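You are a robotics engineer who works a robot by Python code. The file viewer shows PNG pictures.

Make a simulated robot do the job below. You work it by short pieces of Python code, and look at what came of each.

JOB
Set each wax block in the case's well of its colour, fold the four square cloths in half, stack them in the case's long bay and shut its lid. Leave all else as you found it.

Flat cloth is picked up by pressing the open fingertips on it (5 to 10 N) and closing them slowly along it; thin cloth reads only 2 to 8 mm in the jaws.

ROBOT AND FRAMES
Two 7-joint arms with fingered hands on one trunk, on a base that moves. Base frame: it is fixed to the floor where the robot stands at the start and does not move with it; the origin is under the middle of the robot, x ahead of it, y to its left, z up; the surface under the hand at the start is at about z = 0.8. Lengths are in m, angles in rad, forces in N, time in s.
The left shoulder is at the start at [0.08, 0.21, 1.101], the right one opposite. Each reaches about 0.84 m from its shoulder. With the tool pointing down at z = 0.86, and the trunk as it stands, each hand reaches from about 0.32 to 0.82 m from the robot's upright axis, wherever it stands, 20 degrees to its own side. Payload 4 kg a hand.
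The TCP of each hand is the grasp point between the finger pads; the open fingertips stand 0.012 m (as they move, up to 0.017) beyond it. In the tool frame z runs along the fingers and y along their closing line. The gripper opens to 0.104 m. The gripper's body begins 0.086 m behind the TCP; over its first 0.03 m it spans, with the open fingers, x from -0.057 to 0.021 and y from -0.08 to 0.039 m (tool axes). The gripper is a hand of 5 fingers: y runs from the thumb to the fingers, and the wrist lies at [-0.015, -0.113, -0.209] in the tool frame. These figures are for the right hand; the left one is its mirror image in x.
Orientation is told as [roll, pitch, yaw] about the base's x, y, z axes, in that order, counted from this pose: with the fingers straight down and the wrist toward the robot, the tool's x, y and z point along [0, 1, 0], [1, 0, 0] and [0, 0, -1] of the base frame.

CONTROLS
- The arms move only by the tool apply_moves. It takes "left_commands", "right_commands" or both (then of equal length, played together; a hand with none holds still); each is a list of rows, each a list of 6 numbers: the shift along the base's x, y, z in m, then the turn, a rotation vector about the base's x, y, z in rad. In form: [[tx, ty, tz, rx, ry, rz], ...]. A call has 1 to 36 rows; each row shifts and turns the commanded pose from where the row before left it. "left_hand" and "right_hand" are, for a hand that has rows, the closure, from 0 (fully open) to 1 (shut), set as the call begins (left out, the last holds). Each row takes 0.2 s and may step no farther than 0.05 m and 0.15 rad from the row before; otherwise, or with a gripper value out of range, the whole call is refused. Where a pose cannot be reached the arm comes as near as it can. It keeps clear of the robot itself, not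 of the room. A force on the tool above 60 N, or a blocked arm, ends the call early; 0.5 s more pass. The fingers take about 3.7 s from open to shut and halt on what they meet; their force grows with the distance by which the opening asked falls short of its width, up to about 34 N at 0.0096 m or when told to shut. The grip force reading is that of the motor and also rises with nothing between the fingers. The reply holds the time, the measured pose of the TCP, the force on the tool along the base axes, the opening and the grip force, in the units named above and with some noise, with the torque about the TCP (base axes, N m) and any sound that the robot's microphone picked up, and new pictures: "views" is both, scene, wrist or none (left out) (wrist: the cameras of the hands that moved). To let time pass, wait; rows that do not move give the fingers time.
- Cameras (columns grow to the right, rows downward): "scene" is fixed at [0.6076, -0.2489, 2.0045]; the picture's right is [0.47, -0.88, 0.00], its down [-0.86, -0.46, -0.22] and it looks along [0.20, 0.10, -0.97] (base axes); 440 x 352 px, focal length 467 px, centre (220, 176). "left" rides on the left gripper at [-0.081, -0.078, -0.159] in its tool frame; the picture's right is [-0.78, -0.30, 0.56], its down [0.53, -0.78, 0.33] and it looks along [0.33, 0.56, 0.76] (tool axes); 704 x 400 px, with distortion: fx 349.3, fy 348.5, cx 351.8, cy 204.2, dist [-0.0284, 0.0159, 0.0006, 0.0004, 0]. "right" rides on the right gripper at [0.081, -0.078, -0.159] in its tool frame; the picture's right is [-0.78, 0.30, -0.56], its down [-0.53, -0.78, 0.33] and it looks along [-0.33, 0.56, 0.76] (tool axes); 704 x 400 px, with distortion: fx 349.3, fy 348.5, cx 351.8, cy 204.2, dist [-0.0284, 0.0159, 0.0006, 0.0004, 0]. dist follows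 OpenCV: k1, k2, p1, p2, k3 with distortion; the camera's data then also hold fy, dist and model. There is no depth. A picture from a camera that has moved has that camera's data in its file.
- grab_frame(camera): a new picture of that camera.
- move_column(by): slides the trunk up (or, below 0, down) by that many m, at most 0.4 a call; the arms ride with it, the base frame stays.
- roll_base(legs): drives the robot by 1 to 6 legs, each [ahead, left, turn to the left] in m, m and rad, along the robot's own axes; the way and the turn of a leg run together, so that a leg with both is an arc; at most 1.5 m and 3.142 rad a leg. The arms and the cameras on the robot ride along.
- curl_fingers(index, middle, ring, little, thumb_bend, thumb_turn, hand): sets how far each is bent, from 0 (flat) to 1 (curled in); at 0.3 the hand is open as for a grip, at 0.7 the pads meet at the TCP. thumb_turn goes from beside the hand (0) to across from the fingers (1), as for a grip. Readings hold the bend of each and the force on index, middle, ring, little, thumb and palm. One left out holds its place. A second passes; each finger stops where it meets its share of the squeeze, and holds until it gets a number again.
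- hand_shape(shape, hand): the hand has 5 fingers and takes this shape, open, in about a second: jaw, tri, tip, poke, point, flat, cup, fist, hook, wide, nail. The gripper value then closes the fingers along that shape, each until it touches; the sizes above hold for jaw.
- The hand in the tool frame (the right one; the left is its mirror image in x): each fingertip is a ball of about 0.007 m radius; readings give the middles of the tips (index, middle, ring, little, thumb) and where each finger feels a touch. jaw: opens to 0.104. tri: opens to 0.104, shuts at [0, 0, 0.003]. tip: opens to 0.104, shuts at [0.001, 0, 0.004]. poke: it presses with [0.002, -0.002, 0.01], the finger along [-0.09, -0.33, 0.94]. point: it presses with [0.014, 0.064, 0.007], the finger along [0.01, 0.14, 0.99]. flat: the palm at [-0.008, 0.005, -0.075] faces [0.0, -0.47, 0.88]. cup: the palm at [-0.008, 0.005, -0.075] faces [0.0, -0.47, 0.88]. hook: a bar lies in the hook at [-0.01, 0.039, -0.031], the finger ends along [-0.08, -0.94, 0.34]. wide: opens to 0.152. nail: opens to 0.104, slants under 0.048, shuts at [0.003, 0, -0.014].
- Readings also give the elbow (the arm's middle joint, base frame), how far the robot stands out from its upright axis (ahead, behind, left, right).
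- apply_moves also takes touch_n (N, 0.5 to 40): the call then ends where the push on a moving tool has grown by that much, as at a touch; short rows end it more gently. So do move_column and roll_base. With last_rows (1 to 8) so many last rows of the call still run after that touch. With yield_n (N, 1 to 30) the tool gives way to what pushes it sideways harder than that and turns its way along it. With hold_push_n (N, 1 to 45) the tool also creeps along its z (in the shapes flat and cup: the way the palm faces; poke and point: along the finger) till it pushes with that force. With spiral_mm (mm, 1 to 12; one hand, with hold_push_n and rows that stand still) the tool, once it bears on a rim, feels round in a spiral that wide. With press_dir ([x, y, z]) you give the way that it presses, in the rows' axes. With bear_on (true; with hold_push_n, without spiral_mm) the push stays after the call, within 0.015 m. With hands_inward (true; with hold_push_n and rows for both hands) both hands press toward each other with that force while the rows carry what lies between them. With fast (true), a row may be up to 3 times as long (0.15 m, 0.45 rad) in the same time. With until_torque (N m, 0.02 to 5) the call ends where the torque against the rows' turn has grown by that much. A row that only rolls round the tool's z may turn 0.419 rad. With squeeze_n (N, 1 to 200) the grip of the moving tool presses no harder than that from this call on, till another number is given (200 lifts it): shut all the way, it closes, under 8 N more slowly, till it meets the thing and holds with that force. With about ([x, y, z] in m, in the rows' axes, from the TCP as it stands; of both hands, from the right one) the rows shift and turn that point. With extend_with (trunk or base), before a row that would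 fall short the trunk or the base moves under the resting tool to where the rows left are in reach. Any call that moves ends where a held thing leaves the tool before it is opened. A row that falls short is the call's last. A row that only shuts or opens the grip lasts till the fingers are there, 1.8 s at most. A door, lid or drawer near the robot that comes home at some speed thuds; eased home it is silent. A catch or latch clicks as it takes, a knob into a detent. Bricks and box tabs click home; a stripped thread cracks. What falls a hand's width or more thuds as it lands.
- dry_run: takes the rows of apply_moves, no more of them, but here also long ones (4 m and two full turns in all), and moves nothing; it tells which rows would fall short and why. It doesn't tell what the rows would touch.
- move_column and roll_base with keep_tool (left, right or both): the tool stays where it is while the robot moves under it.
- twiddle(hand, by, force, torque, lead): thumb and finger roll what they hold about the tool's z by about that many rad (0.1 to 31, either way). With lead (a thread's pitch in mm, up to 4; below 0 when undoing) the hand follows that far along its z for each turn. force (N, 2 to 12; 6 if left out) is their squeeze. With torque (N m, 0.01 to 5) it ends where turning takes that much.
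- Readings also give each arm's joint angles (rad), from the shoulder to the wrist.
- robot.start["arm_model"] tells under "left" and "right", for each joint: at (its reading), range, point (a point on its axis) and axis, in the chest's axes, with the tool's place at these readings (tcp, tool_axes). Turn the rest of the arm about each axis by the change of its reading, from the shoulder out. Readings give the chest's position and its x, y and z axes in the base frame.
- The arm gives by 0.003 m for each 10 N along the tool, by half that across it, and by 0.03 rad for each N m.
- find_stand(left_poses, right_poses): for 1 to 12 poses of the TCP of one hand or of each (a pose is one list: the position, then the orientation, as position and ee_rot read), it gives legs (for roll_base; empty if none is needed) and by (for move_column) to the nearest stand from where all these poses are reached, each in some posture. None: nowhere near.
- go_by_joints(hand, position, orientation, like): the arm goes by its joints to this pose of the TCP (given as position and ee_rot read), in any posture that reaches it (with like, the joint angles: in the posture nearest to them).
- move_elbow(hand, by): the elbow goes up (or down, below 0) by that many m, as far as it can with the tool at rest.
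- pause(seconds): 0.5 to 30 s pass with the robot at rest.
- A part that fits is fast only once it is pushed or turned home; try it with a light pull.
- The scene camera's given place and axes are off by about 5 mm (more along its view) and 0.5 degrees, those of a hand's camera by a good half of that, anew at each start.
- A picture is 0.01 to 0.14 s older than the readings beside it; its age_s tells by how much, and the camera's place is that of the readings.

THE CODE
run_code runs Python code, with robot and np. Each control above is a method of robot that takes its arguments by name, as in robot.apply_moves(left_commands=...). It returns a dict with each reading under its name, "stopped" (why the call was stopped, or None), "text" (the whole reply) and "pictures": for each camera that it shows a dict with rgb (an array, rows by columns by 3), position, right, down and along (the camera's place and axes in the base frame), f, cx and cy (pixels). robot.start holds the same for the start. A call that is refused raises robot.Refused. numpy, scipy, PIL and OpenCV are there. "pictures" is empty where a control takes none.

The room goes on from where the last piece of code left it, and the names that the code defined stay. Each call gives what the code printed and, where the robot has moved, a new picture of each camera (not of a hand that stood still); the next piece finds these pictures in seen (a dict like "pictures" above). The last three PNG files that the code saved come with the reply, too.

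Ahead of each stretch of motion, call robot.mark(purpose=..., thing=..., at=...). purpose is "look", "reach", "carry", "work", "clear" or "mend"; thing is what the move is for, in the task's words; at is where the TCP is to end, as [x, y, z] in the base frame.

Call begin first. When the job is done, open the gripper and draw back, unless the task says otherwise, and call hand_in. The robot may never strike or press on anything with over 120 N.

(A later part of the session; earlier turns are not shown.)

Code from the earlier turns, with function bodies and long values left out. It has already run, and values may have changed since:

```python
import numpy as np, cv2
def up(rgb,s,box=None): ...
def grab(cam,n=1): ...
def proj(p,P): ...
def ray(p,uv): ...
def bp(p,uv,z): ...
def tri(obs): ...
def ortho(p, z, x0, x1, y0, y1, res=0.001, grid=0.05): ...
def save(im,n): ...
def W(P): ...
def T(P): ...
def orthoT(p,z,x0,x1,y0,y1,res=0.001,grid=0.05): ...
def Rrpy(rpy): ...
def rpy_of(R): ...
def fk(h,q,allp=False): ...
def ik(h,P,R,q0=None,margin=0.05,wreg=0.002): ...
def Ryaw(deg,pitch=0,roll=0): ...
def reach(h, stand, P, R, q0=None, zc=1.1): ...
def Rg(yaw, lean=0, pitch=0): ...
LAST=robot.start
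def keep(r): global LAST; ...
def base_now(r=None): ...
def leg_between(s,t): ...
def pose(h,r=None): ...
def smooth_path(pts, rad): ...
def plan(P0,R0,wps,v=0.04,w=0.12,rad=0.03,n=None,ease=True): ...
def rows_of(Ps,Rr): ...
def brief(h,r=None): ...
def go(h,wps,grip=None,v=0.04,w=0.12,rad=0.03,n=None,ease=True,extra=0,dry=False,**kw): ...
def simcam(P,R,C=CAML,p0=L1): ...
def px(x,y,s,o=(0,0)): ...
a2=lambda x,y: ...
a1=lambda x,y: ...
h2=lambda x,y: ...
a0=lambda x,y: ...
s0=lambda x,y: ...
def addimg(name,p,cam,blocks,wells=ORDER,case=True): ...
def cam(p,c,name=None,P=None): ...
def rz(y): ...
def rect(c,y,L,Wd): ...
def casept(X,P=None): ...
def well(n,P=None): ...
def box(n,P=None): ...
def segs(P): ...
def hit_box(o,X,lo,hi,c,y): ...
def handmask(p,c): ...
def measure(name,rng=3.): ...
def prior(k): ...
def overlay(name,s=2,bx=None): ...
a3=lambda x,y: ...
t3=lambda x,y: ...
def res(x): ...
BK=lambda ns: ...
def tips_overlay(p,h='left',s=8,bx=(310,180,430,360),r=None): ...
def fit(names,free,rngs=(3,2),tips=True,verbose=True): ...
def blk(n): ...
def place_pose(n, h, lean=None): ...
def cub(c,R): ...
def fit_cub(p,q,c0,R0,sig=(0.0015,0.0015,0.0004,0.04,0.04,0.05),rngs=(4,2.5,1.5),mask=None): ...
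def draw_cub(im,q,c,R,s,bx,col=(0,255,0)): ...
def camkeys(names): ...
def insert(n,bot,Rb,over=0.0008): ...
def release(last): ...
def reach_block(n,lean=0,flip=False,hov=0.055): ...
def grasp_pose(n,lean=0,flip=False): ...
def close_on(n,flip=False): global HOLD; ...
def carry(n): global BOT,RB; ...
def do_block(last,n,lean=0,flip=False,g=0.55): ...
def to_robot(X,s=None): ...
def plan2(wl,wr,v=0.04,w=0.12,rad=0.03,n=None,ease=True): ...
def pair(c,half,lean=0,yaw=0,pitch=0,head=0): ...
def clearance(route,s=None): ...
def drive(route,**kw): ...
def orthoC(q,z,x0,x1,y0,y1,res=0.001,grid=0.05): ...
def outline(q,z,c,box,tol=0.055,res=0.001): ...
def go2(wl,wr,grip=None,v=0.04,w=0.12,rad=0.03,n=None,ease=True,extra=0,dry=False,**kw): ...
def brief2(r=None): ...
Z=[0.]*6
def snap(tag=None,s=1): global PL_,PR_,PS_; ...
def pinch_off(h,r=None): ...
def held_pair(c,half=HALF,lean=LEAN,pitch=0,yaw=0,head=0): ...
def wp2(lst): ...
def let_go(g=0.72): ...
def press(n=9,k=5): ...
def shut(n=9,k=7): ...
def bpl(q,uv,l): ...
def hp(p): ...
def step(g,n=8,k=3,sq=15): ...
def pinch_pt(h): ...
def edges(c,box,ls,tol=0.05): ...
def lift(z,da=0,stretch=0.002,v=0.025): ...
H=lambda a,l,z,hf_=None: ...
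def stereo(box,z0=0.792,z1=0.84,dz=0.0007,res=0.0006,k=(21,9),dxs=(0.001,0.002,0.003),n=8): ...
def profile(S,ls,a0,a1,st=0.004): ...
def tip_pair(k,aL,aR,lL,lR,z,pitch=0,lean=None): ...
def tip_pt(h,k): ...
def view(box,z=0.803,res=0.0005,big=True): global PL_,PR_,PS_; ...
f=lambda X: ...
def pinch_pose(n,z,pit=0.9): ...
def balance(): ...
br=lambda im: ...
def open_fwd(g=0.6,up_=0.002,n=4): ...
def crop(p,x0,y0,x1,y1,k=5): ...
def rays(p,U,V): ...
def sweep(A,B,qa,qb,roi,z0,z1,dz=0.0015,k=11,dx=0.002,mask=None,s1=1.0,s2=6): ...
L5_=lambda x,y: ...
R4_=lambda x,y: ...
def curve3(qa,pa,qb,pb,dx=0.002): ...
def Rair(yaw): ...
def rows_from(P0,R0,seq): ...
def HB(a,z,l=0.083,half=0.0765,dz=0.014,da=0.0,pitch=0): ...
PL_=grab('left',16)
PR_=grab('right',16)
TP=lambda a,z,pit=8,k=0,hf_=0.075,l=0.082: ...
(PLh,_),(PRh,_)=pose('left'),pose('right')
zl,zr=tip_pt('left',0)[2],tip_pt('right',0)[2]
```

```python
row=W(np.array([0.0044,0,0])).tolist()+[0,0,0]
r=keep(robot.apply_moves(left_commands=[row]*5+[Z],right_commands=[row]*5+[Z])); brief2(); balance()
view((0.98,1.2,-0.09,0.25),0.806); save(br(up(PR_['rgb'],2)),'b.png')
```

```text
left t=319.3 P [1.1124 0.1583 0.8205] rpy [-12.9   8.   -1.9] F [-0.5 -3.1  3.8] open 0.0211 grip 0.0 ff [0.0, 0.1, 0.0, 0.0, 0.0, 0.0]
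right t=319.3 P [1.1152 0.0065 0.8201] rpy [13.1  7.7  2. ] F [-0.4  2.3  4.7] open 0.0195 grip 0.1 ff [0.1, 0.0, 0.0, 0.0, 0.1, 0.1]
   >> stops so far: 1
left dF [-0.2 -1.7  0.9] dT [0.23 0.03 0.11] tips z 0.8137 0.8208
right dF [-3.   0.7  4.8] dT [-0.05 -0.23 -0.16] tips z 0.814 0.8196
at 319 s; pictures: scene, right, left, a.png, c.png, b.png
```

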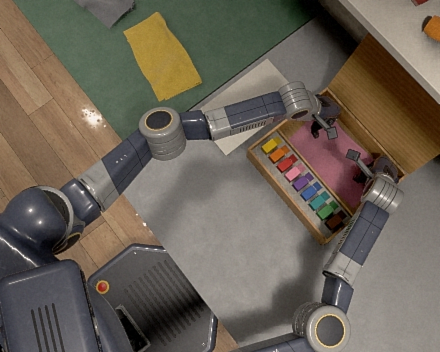

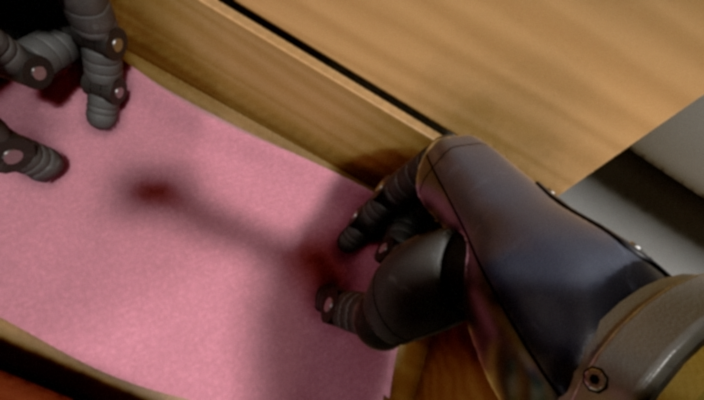

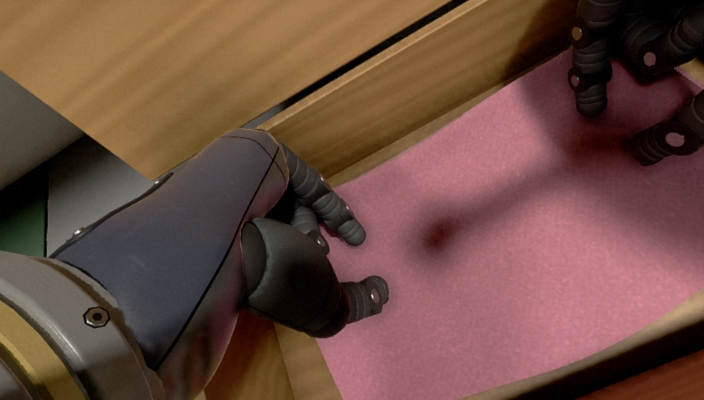

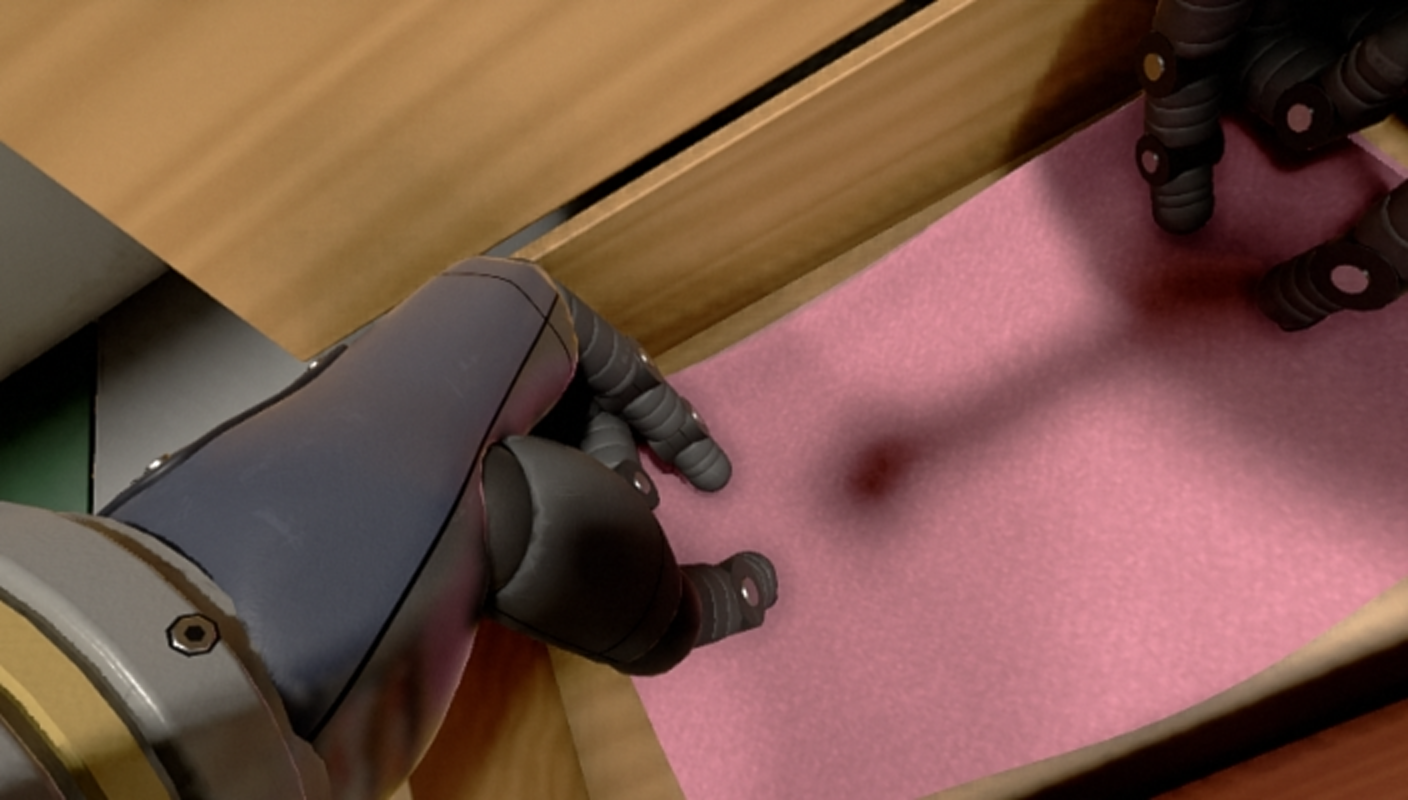

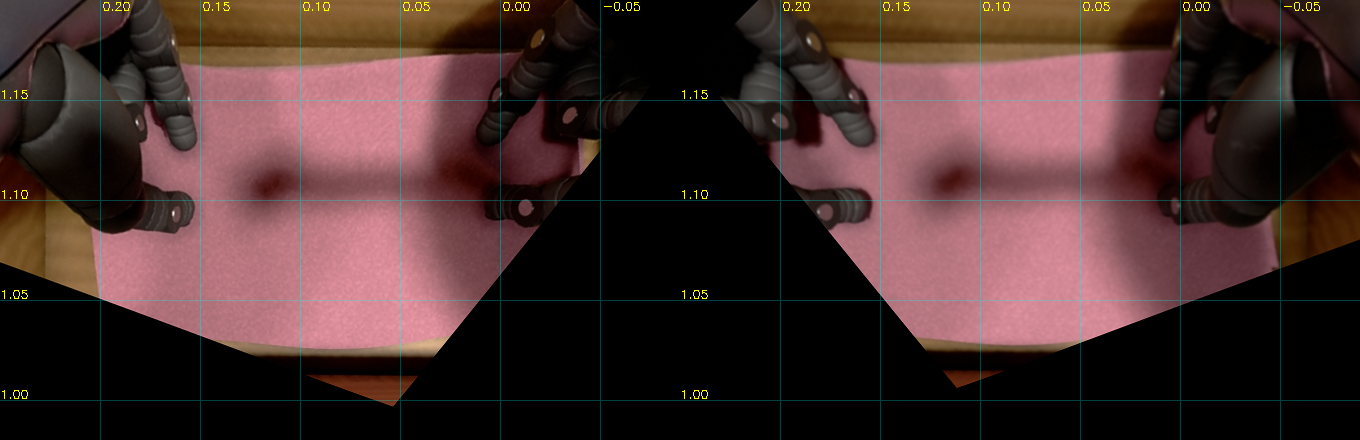

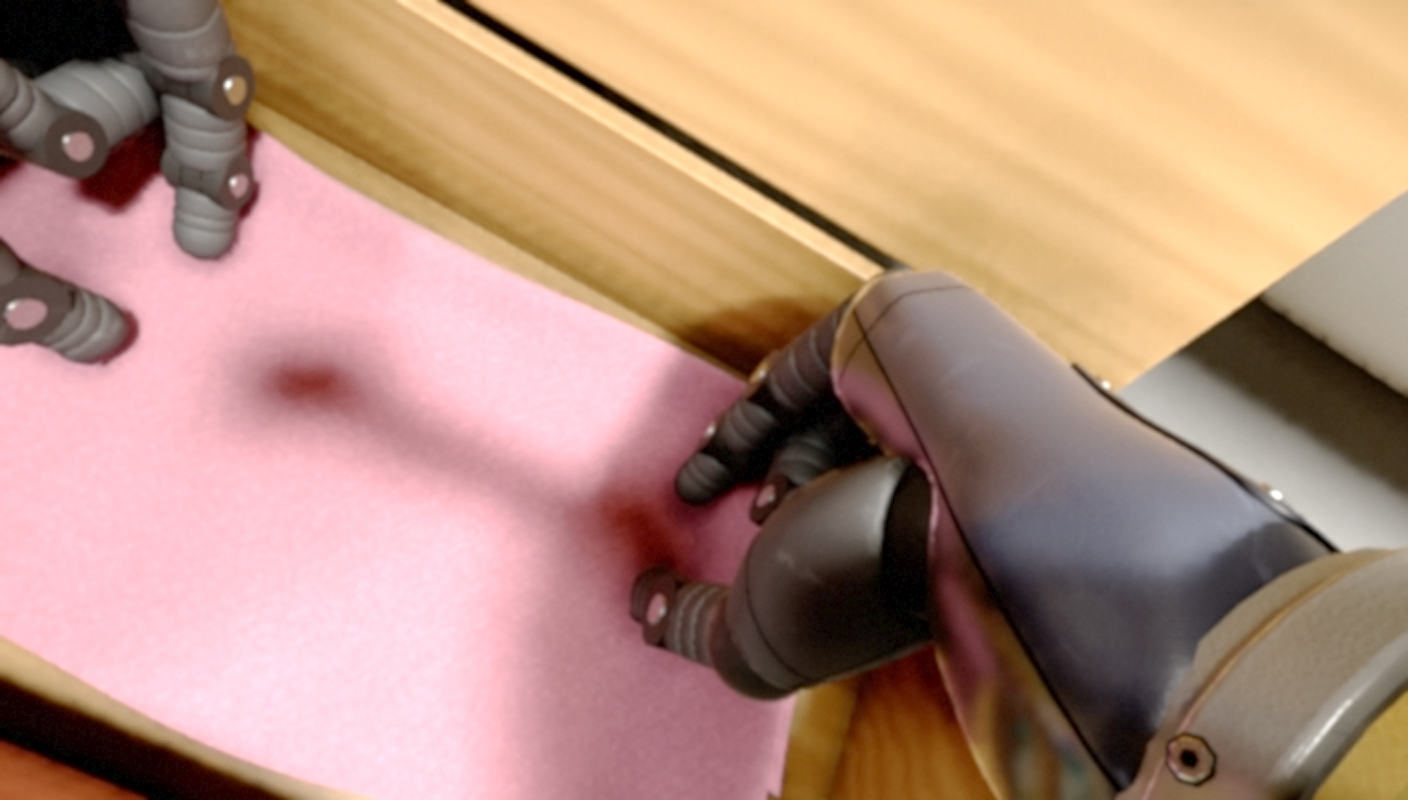

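```python
PS_=grab('scene',24); qs=cam(PS_,'scene')
save(br(ortho(qs,0.807,0.98,1.2,-0.09,0.25,0.0003)),'a.png')
```

```text
at 319 s; pictures: a.png
```

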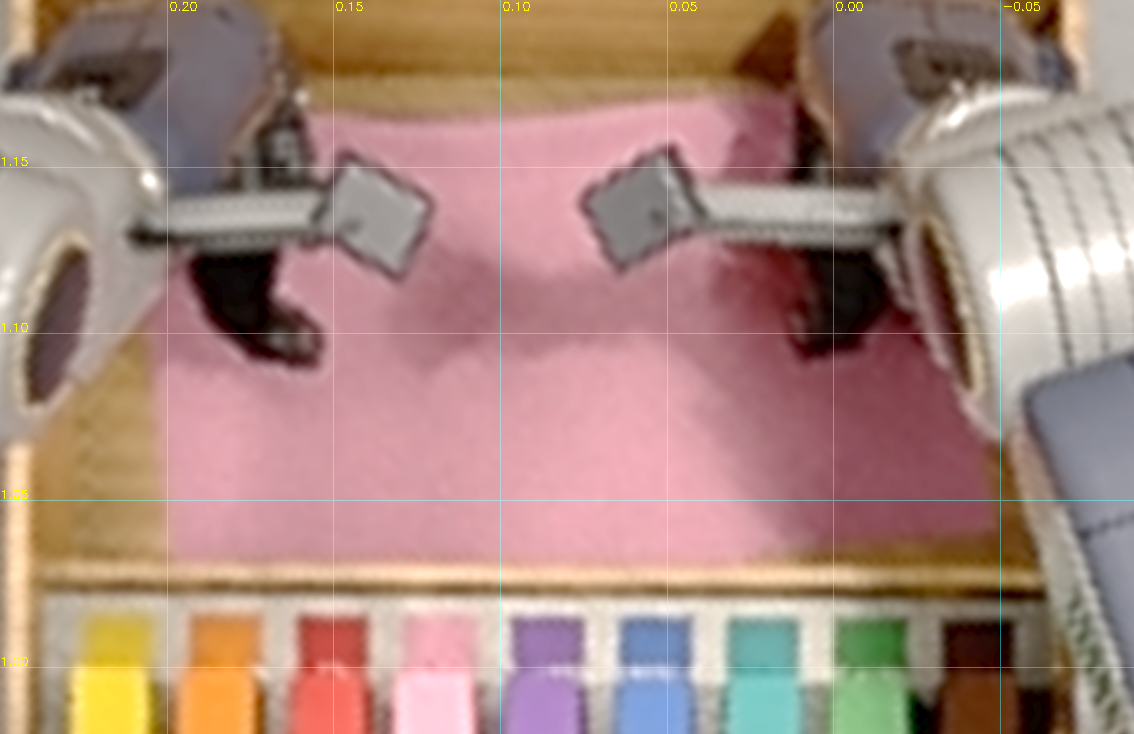

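```python
robot.mark(purpose="clear",thing="pink cloth",at=W(np.array([1.04,0.175,0.95])).tolist())
(PLh,RLh),(PRh,RRh)=pose('left'),pose('right')
pe=pair([1.04,0.10,0.95],0.08,13)
r=go2([(PLh+[0,0,0.045],RLh),pe[0]],[(PRh+[0,0,0.045],RRh),pe[1]],v=0.03,rad=0.03,extra=1)
view((0.98,1.2,-0.09,0.25),0.806)
robot.mark(purpose="reach",thing="yellow cloth",at=W(np.array([0.975,0.68,0.812])).tolist())
r=drive([(0.315,0.25,0),(0.305,0.60,0)]); brief2()
save(np.hstack([ortho(cam(PL_,'left'),0.806,0.98,1.2,-0.09,0.25,0.0005),ortho(cam(PR_,'right'),0.806,0.98,1.2,-0.09,0.25,0.0005)]),'b.png')
view((0.80,1.04,0.44,0.78),0.803)
```

```text
left t=321.3 P [1.0402 0.1796 0.9494] rpy [-13.1   0.   -0.1] F [ 1.3 -0.8  0.7] open 0.0189 grip 0.0 ff [0.0, 0.0, 0.1, 0.0, 0.0, 0.0]
right t=321.3 P [1.0403 0.0193 0.9471] rpy [13.   0.2 -0. ] F [ 2.3  0.7 -1. ] open 0.0211 grip 0.1 ff [0.0, 0.1, 0.0, 0.0, 0.0, 0.1]
   >> stops so far: 1
clearance 0.045
t 325.1 base [0.2909 0.6052 0.3682] None
left t=325.1 P [0.9514 0.6874 0.949 ] rpy [-13.1   0.    0.3] F [ 1.  -0.6  1.9] open 0.0189 grip 0.1 ff [0.1, 0.0, 0.1, 0.0, 0.1, 0.0]
right t=325.1 P [0.9523 0.5269 0.9471] rpy [13.   0.3  0.4] F [1.9 1.2 1.5] open 0.0211 grip 0.0 ff [0.0, 0.0, 0.0, 0.0, 0.0, 0.0]
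   >> stops so far: 1
at 325 s; pictures: scene, right, left, b.png, a.png, c.png
```

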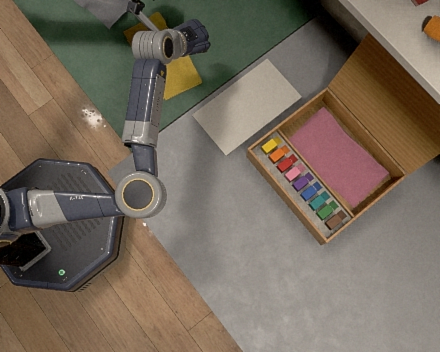

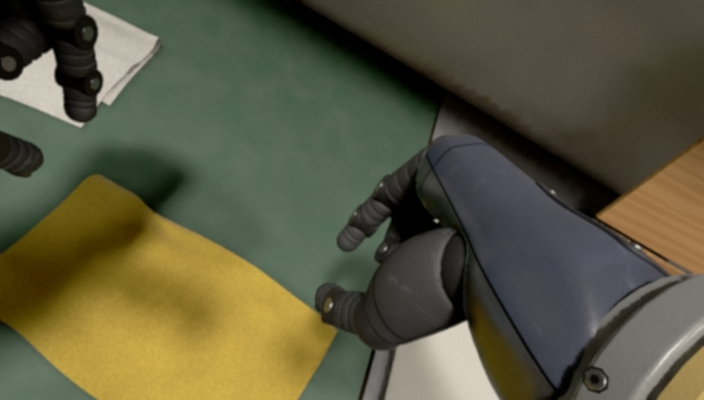

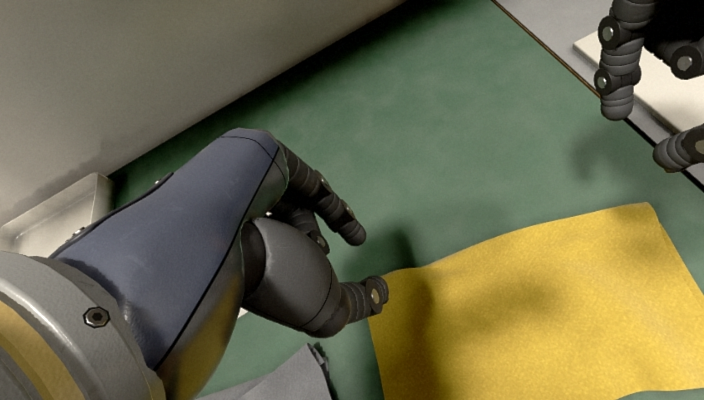

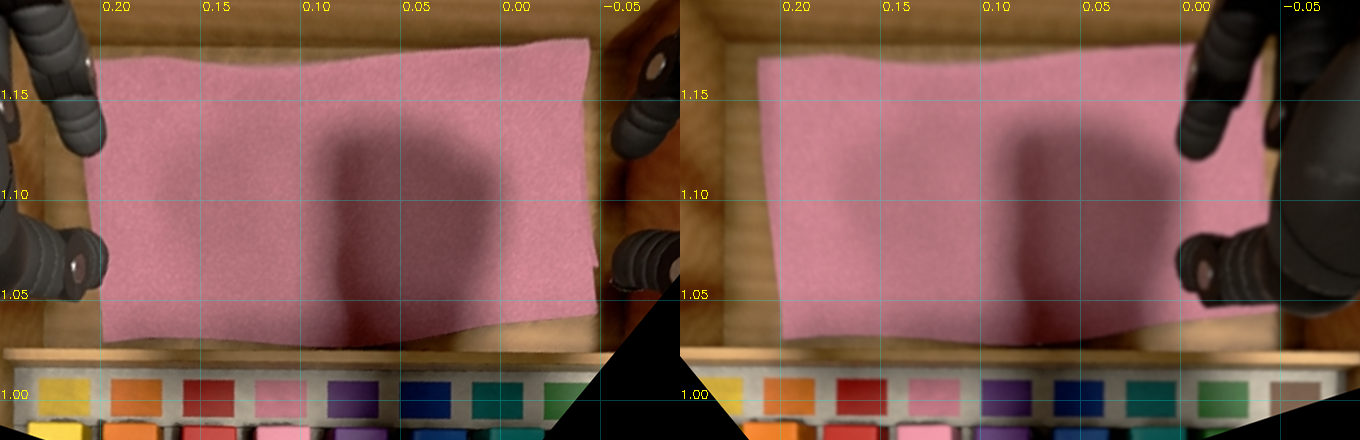

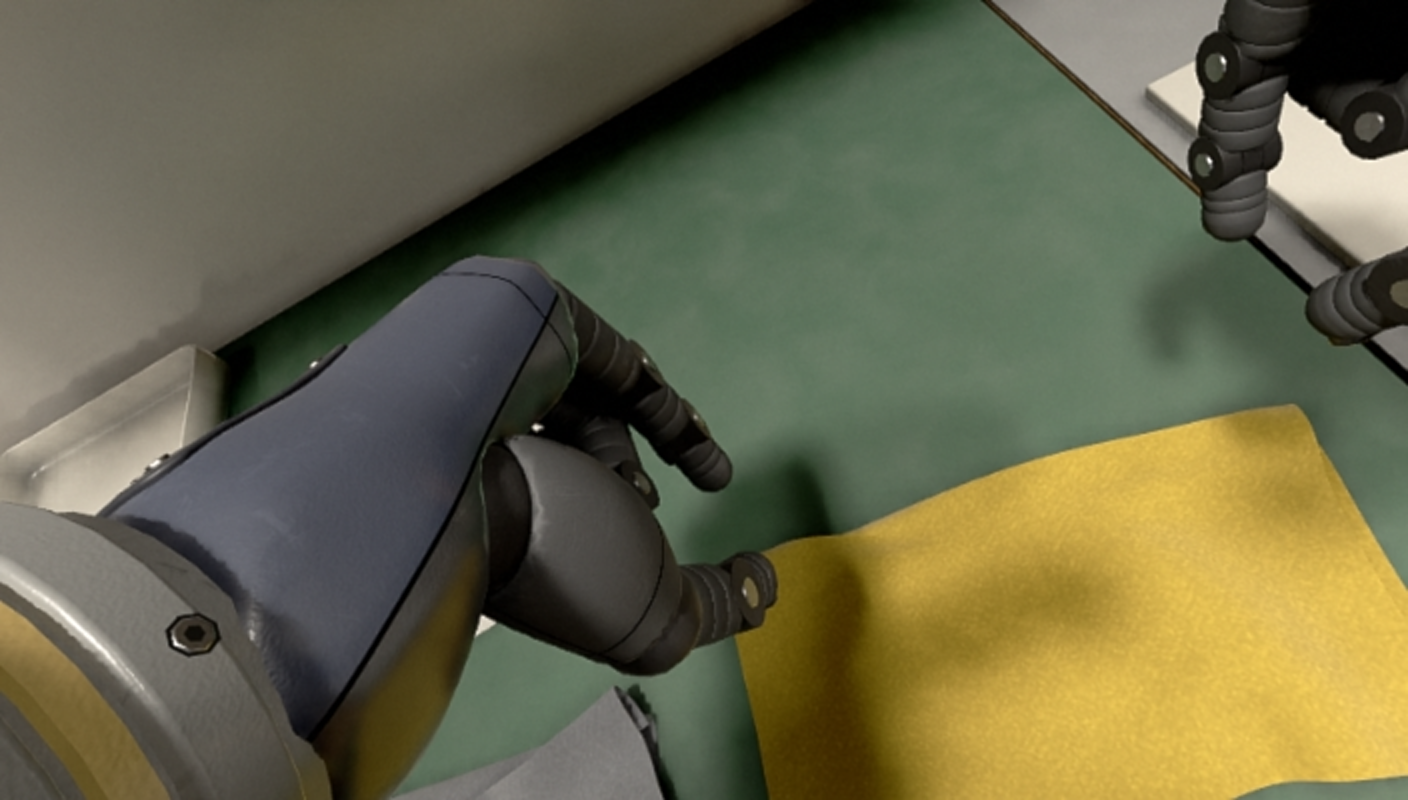

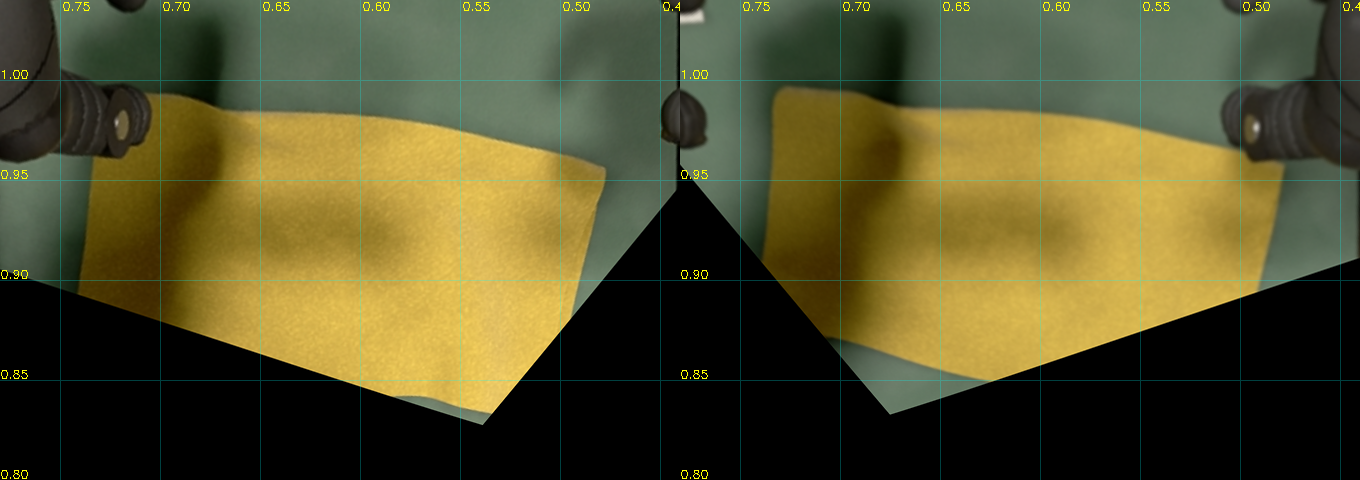

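```python
S=stereo((0.88,1.01,0.47,0.745),0.792,0.83,k=(21,9),n=16)
profile(S,[0.71,0.69,0.675,0.66,0.60,0.545,0.53,0.515],0.92,1.005,0.004)
w_=S[4].shape[1]//2; save(up(np.vstack([S[4][:,:w_],S[4][:,w_:]]),2),'a.png')
```

```text
stereo (np.float32(0.8090777), 0.002)
a     920  924  928  932  936  940  944  948  952  956  960  964  968  972  976  980  984  988  992  996 1000 1004
0.71    7    7    6    8    7    6    6    6    6    6    .   -5    .    .    .    .    .    .   19    8   33    8
0.69    6    5    4    6    6    6    5    5    4    6    7    8   11   15   33   28   20   30   20   11   21    8
0.68    6    6    5    4    3   15   31    3    6    6    8    6    6   14   22   24   24   21   10    2    1    1
0.66    6    .   10    5    5    3    3    7    7    8    7    .   10   30   29   20   17   10   -1    5    5    3
0.60    7    8    .    9    8    6    7    8    7    9    9   11   33   26   22   20   13    4   -5    4   -1   -1
0.55   12   13   11   10   10   10   13   14   13   10   28   19   17   17   13    5   -5    5    0   -5    1   -1
0.53    7    8    8    9   10   11   12   10   12   29   21   18   16   12    6   -5   -2   -5    6    3    5   13
0.52    8    8    8    8   10   13   10   10   12   13   12   -3    9    1    8    1    3    1   -5   -5    1    0
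at 325 s; pictures: a.png
```

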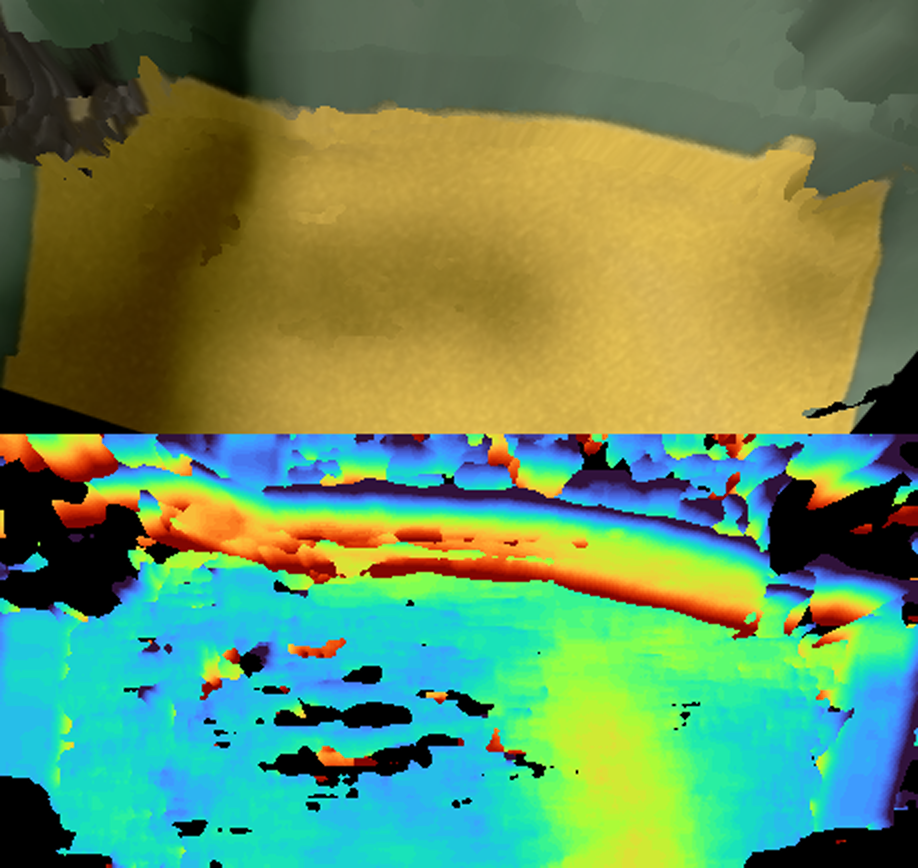

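```python
def PP(aL,lL,aR,lR,z,pit=0.4,lean=13):
    hd=-np.degrees(np.arctan2(aL-aR,lL-lR)); Rh=rz(np.radians(hd))
    return (np.array([aL,lL,z]),Rh@Rg(0,-lean,pit)),(np.array([aR,lR,z]),Rh@Rg(0,lean,pit))
YP=(0.9745,0.682,0.955,0.529)
wl,wr=wp2([PP(*YP,0.86),PP(*YP,0.818)])
r=go2(wl,wr,v=0.025,rad=0.03,extra=1,left_hand=0.73,right_hand=0.69)
view((0.88,1.04,0.44,0.78),0.805); print([np.round(tip_pt(h,k),4) for h in('left','right') for k in(0,4)])
```

```text
left t=327.0 P [0.974  0.6817 0.818 ] rpy [-13.    0.7  -7.6] F [-2.4 -2.   0.9] open 0.023 grip 0.0 ff [0.0, 0.0, 0.1, 0.1, 0.2, 0.1]
right t=327.0 P [0.9547 0.5283 0.8179] rpy [12.8  0.4 -7.1] F [1.9 1.8 2. ] open 0.0301 grip 0.1 ff [0.0, 0.1, 0.0, 0.0, 0.0, 0.1]
   >> stops so far: 1
[array([0.993 , 0.6786, 0.8134]), array([0.9521, 0.6836, 0.8154]), array([0.9778, 0.5279, 0.8142]), array([0.9309, 0.5313, 0.816 ])]
at 327 s; pictures: scene, right, left, a.png, c.png
```

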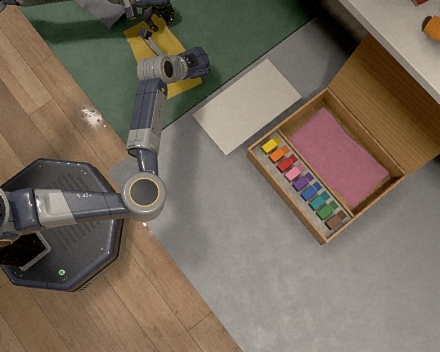

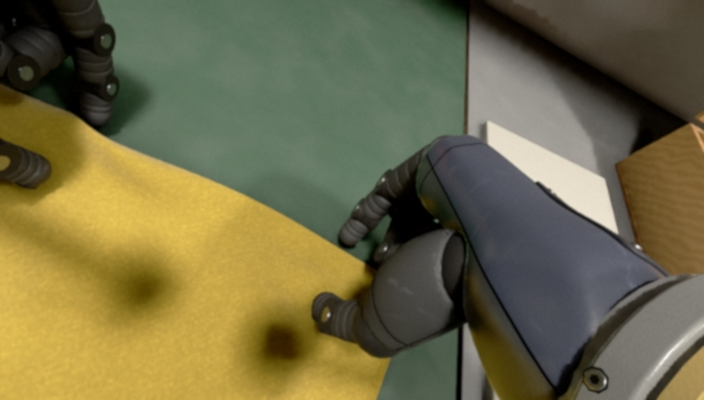

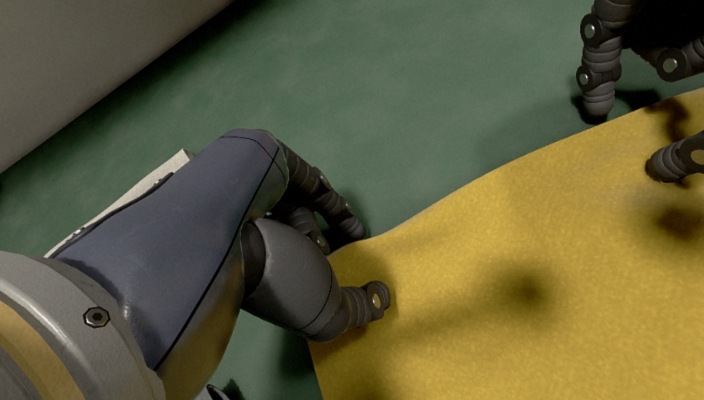

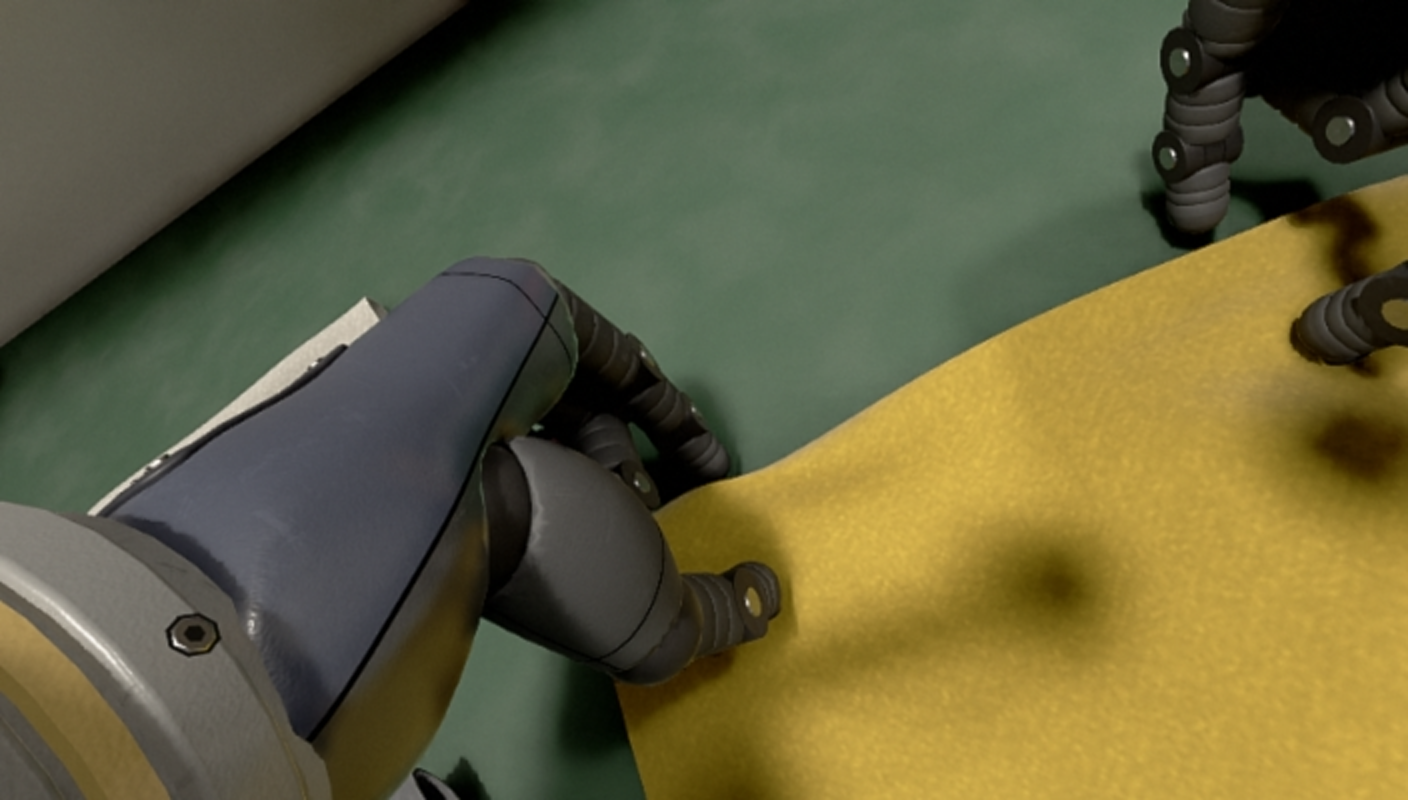

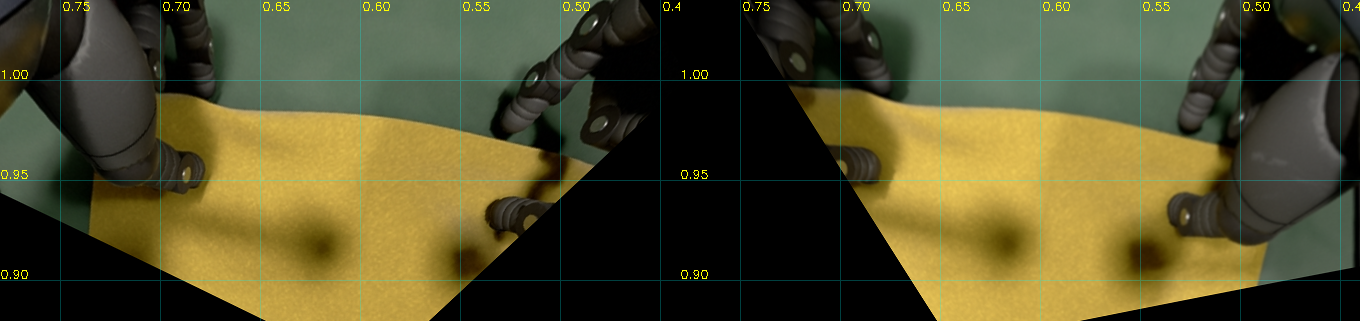

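```python
r=keep(robot.apply_moves(left_commands=[[0,0,-0.0055,0,0,0],Z,Z],right_commands=[[0,0,-0.0055,0,0,0],Z,Z],hold_push_n=5,press_dir=[0,0,-1])); brief2()
shut(5,6)
view((0.88,1.04,0.44,0.78),0.805)
def pz():
    A=np.hstack([crop(PL_,320,215,440,305),crop(PL_,570,100,690,190)]); B=np.hstack([crop(PR_,30,100,150,190),crop(PR_,280,215,400,305)]); save(br(np.vstack([A,B])),'b.png')
pz()
```

```text
left t=327.9 P [0.9736 0.6816 0.8132] rpy [-13.    0.7  -7.6] F [ 0.3 -2.8  5.4] open 0.0237 grip 0.2 ff [0.0, 0.0, 0.1, 0.0, 0.1, 0.0]
right t=327.9 P [0.9542 0.5287 0.8125] rpy [12.8  0.5 -7.1] F [2.4 1.9 2.4] open 0.0301 grip 0.0 ff [0.0, 0.0, 0.0, 0.0, 0.0, 0.0]
   >> stops so far: 1
left t=330.8 P [0.9735 0.6812 0.8139] rpy [-13.1   0.7  -7.6] F [-1.9 -0.4  5.5] open 0.0 grip 14.9 ff [0.0, 0.0, 0.1, 0.1, 0.1, 0.0]
right t=330.8 P [0.9542 0.5286 0.8131] rpy [13.   0.2 -7.1] F [2.4 1.2 4.5] open 0.0 grip 14.9 ff [0.0, 0.0, 0.1, 0.0, 0.0, 0.0]
   >> stops so far: 1
[-0.0012 -0.001   0.0046] [ 0.0015 -0.004   0.0037]
at 331 s; pictures: scene, right, left, a.png, c.png, b.png
```

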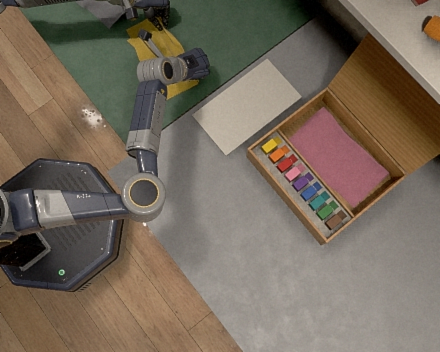

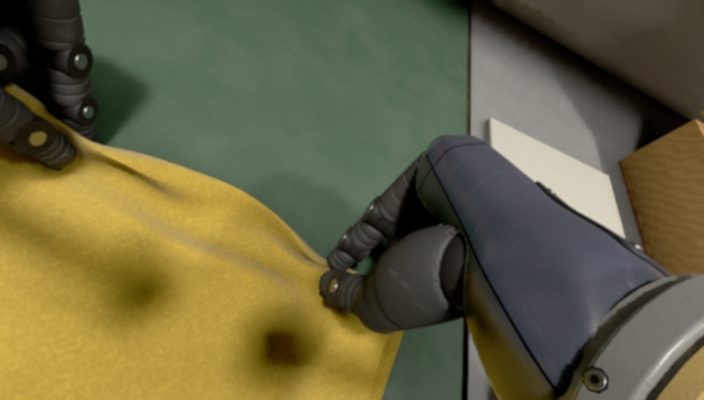

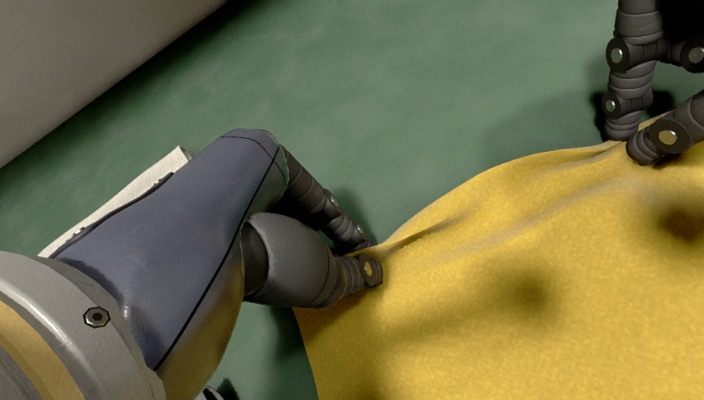

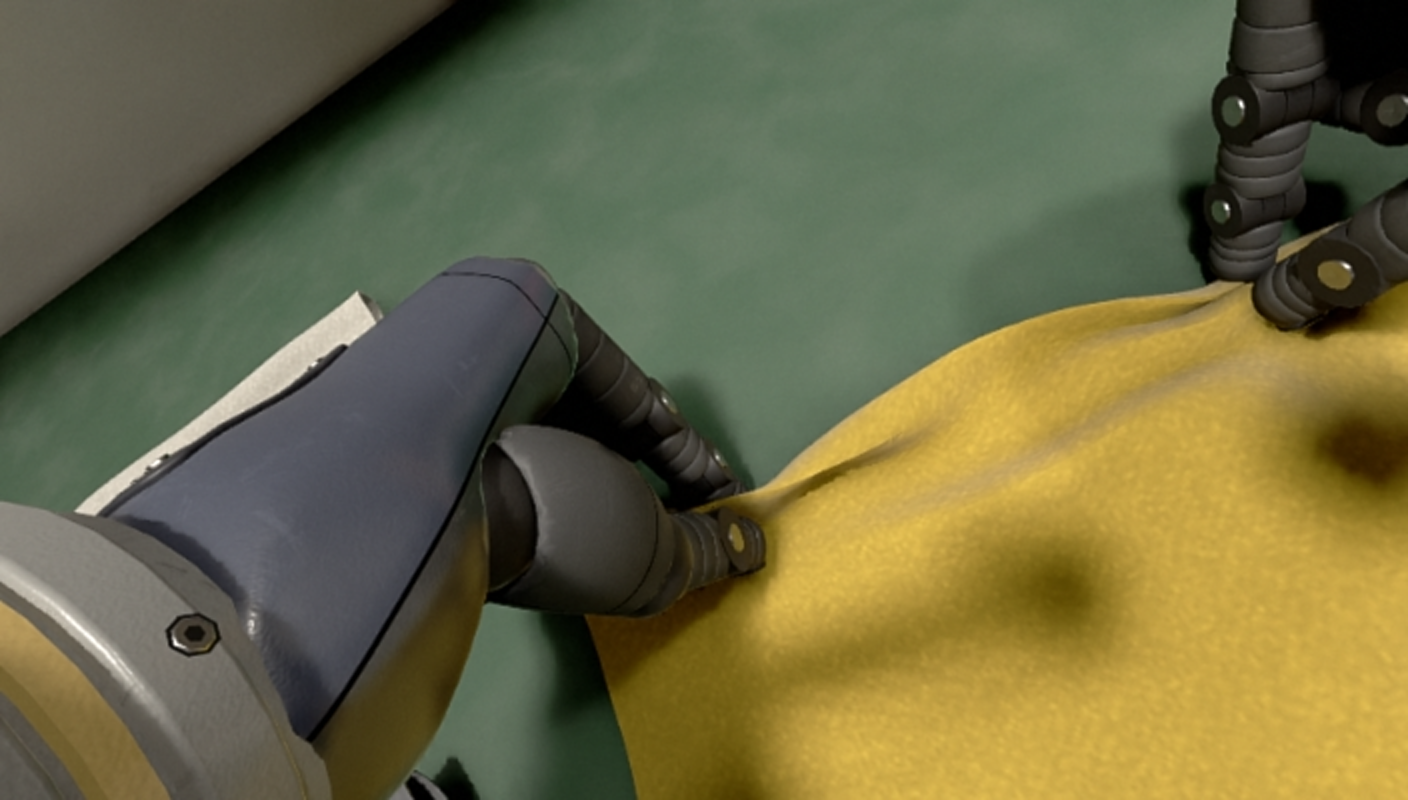

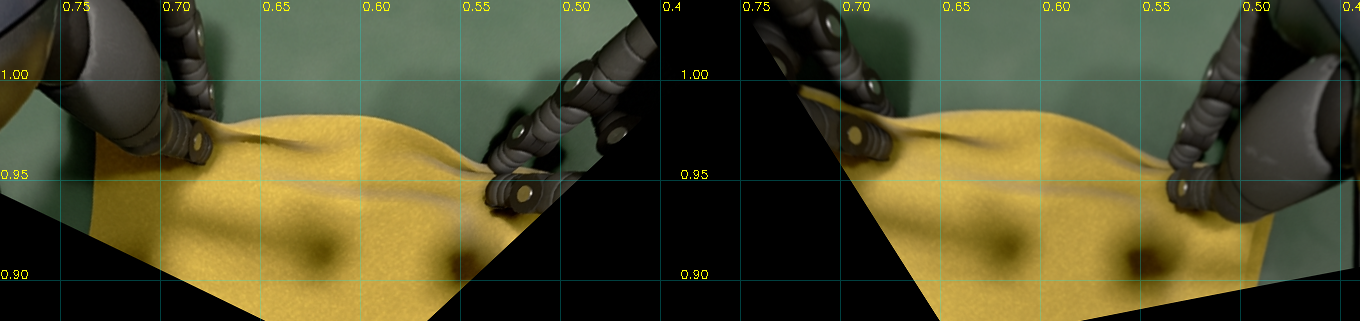

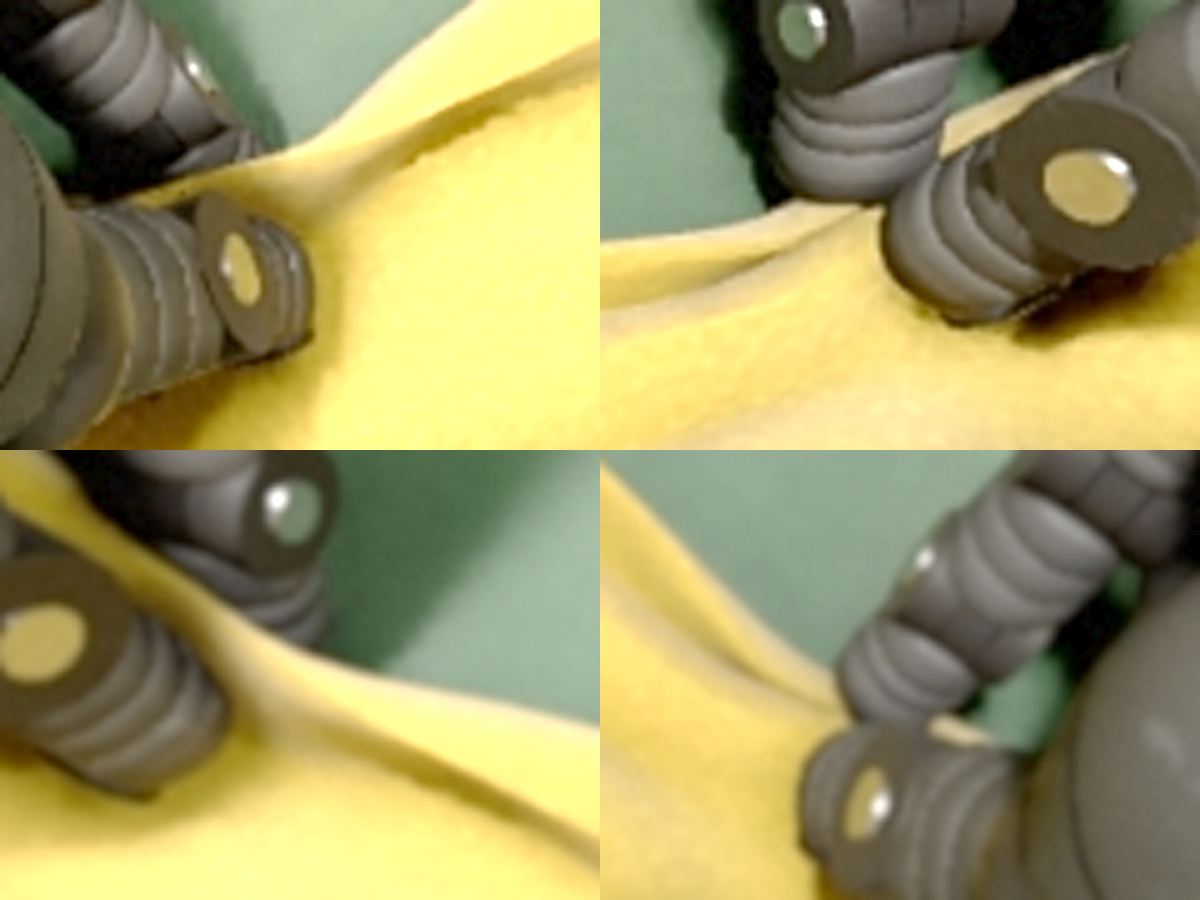

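```python
robot.mark(purpose="carry",thing="yellow cloth",at=W(np.array([1.13,0.161,0.83])).tolist())
(PLh,RLh),(PRh,RRh)=pose('left'),pose('right')
r=go2([(PLh+[-0.003,-0.0005,0.035],None)],[(PRh+[-0.003,0.0005,0.035],None)],v=0.012,extra=1)
view((0.84,1.04,0.44,0.78),0.805); pz()
```

```text
left t=332.2 P [0.9713 0.6806 0.8468] rpy [-13.    0.7  -7.5] F [ 1.6 -2.2  2. ] open 0.0 grip 15.2 ff [0.0, 0.0, 0.1, 0.1, 0.1, 0.1]
right t=332.2 P [0.9516 0.5283 0.8461] rpy [12.9  0.3 -7.1] F [1.4 0.7 0.8] open 0.0 grip 14.3 ff [0.0, 0.0, 0.0, 0.0, 0.0, 0.1]
   >> stops so far: 1
at 333 s; pictures: scene, right, left, a.png, c.png, b.png
```

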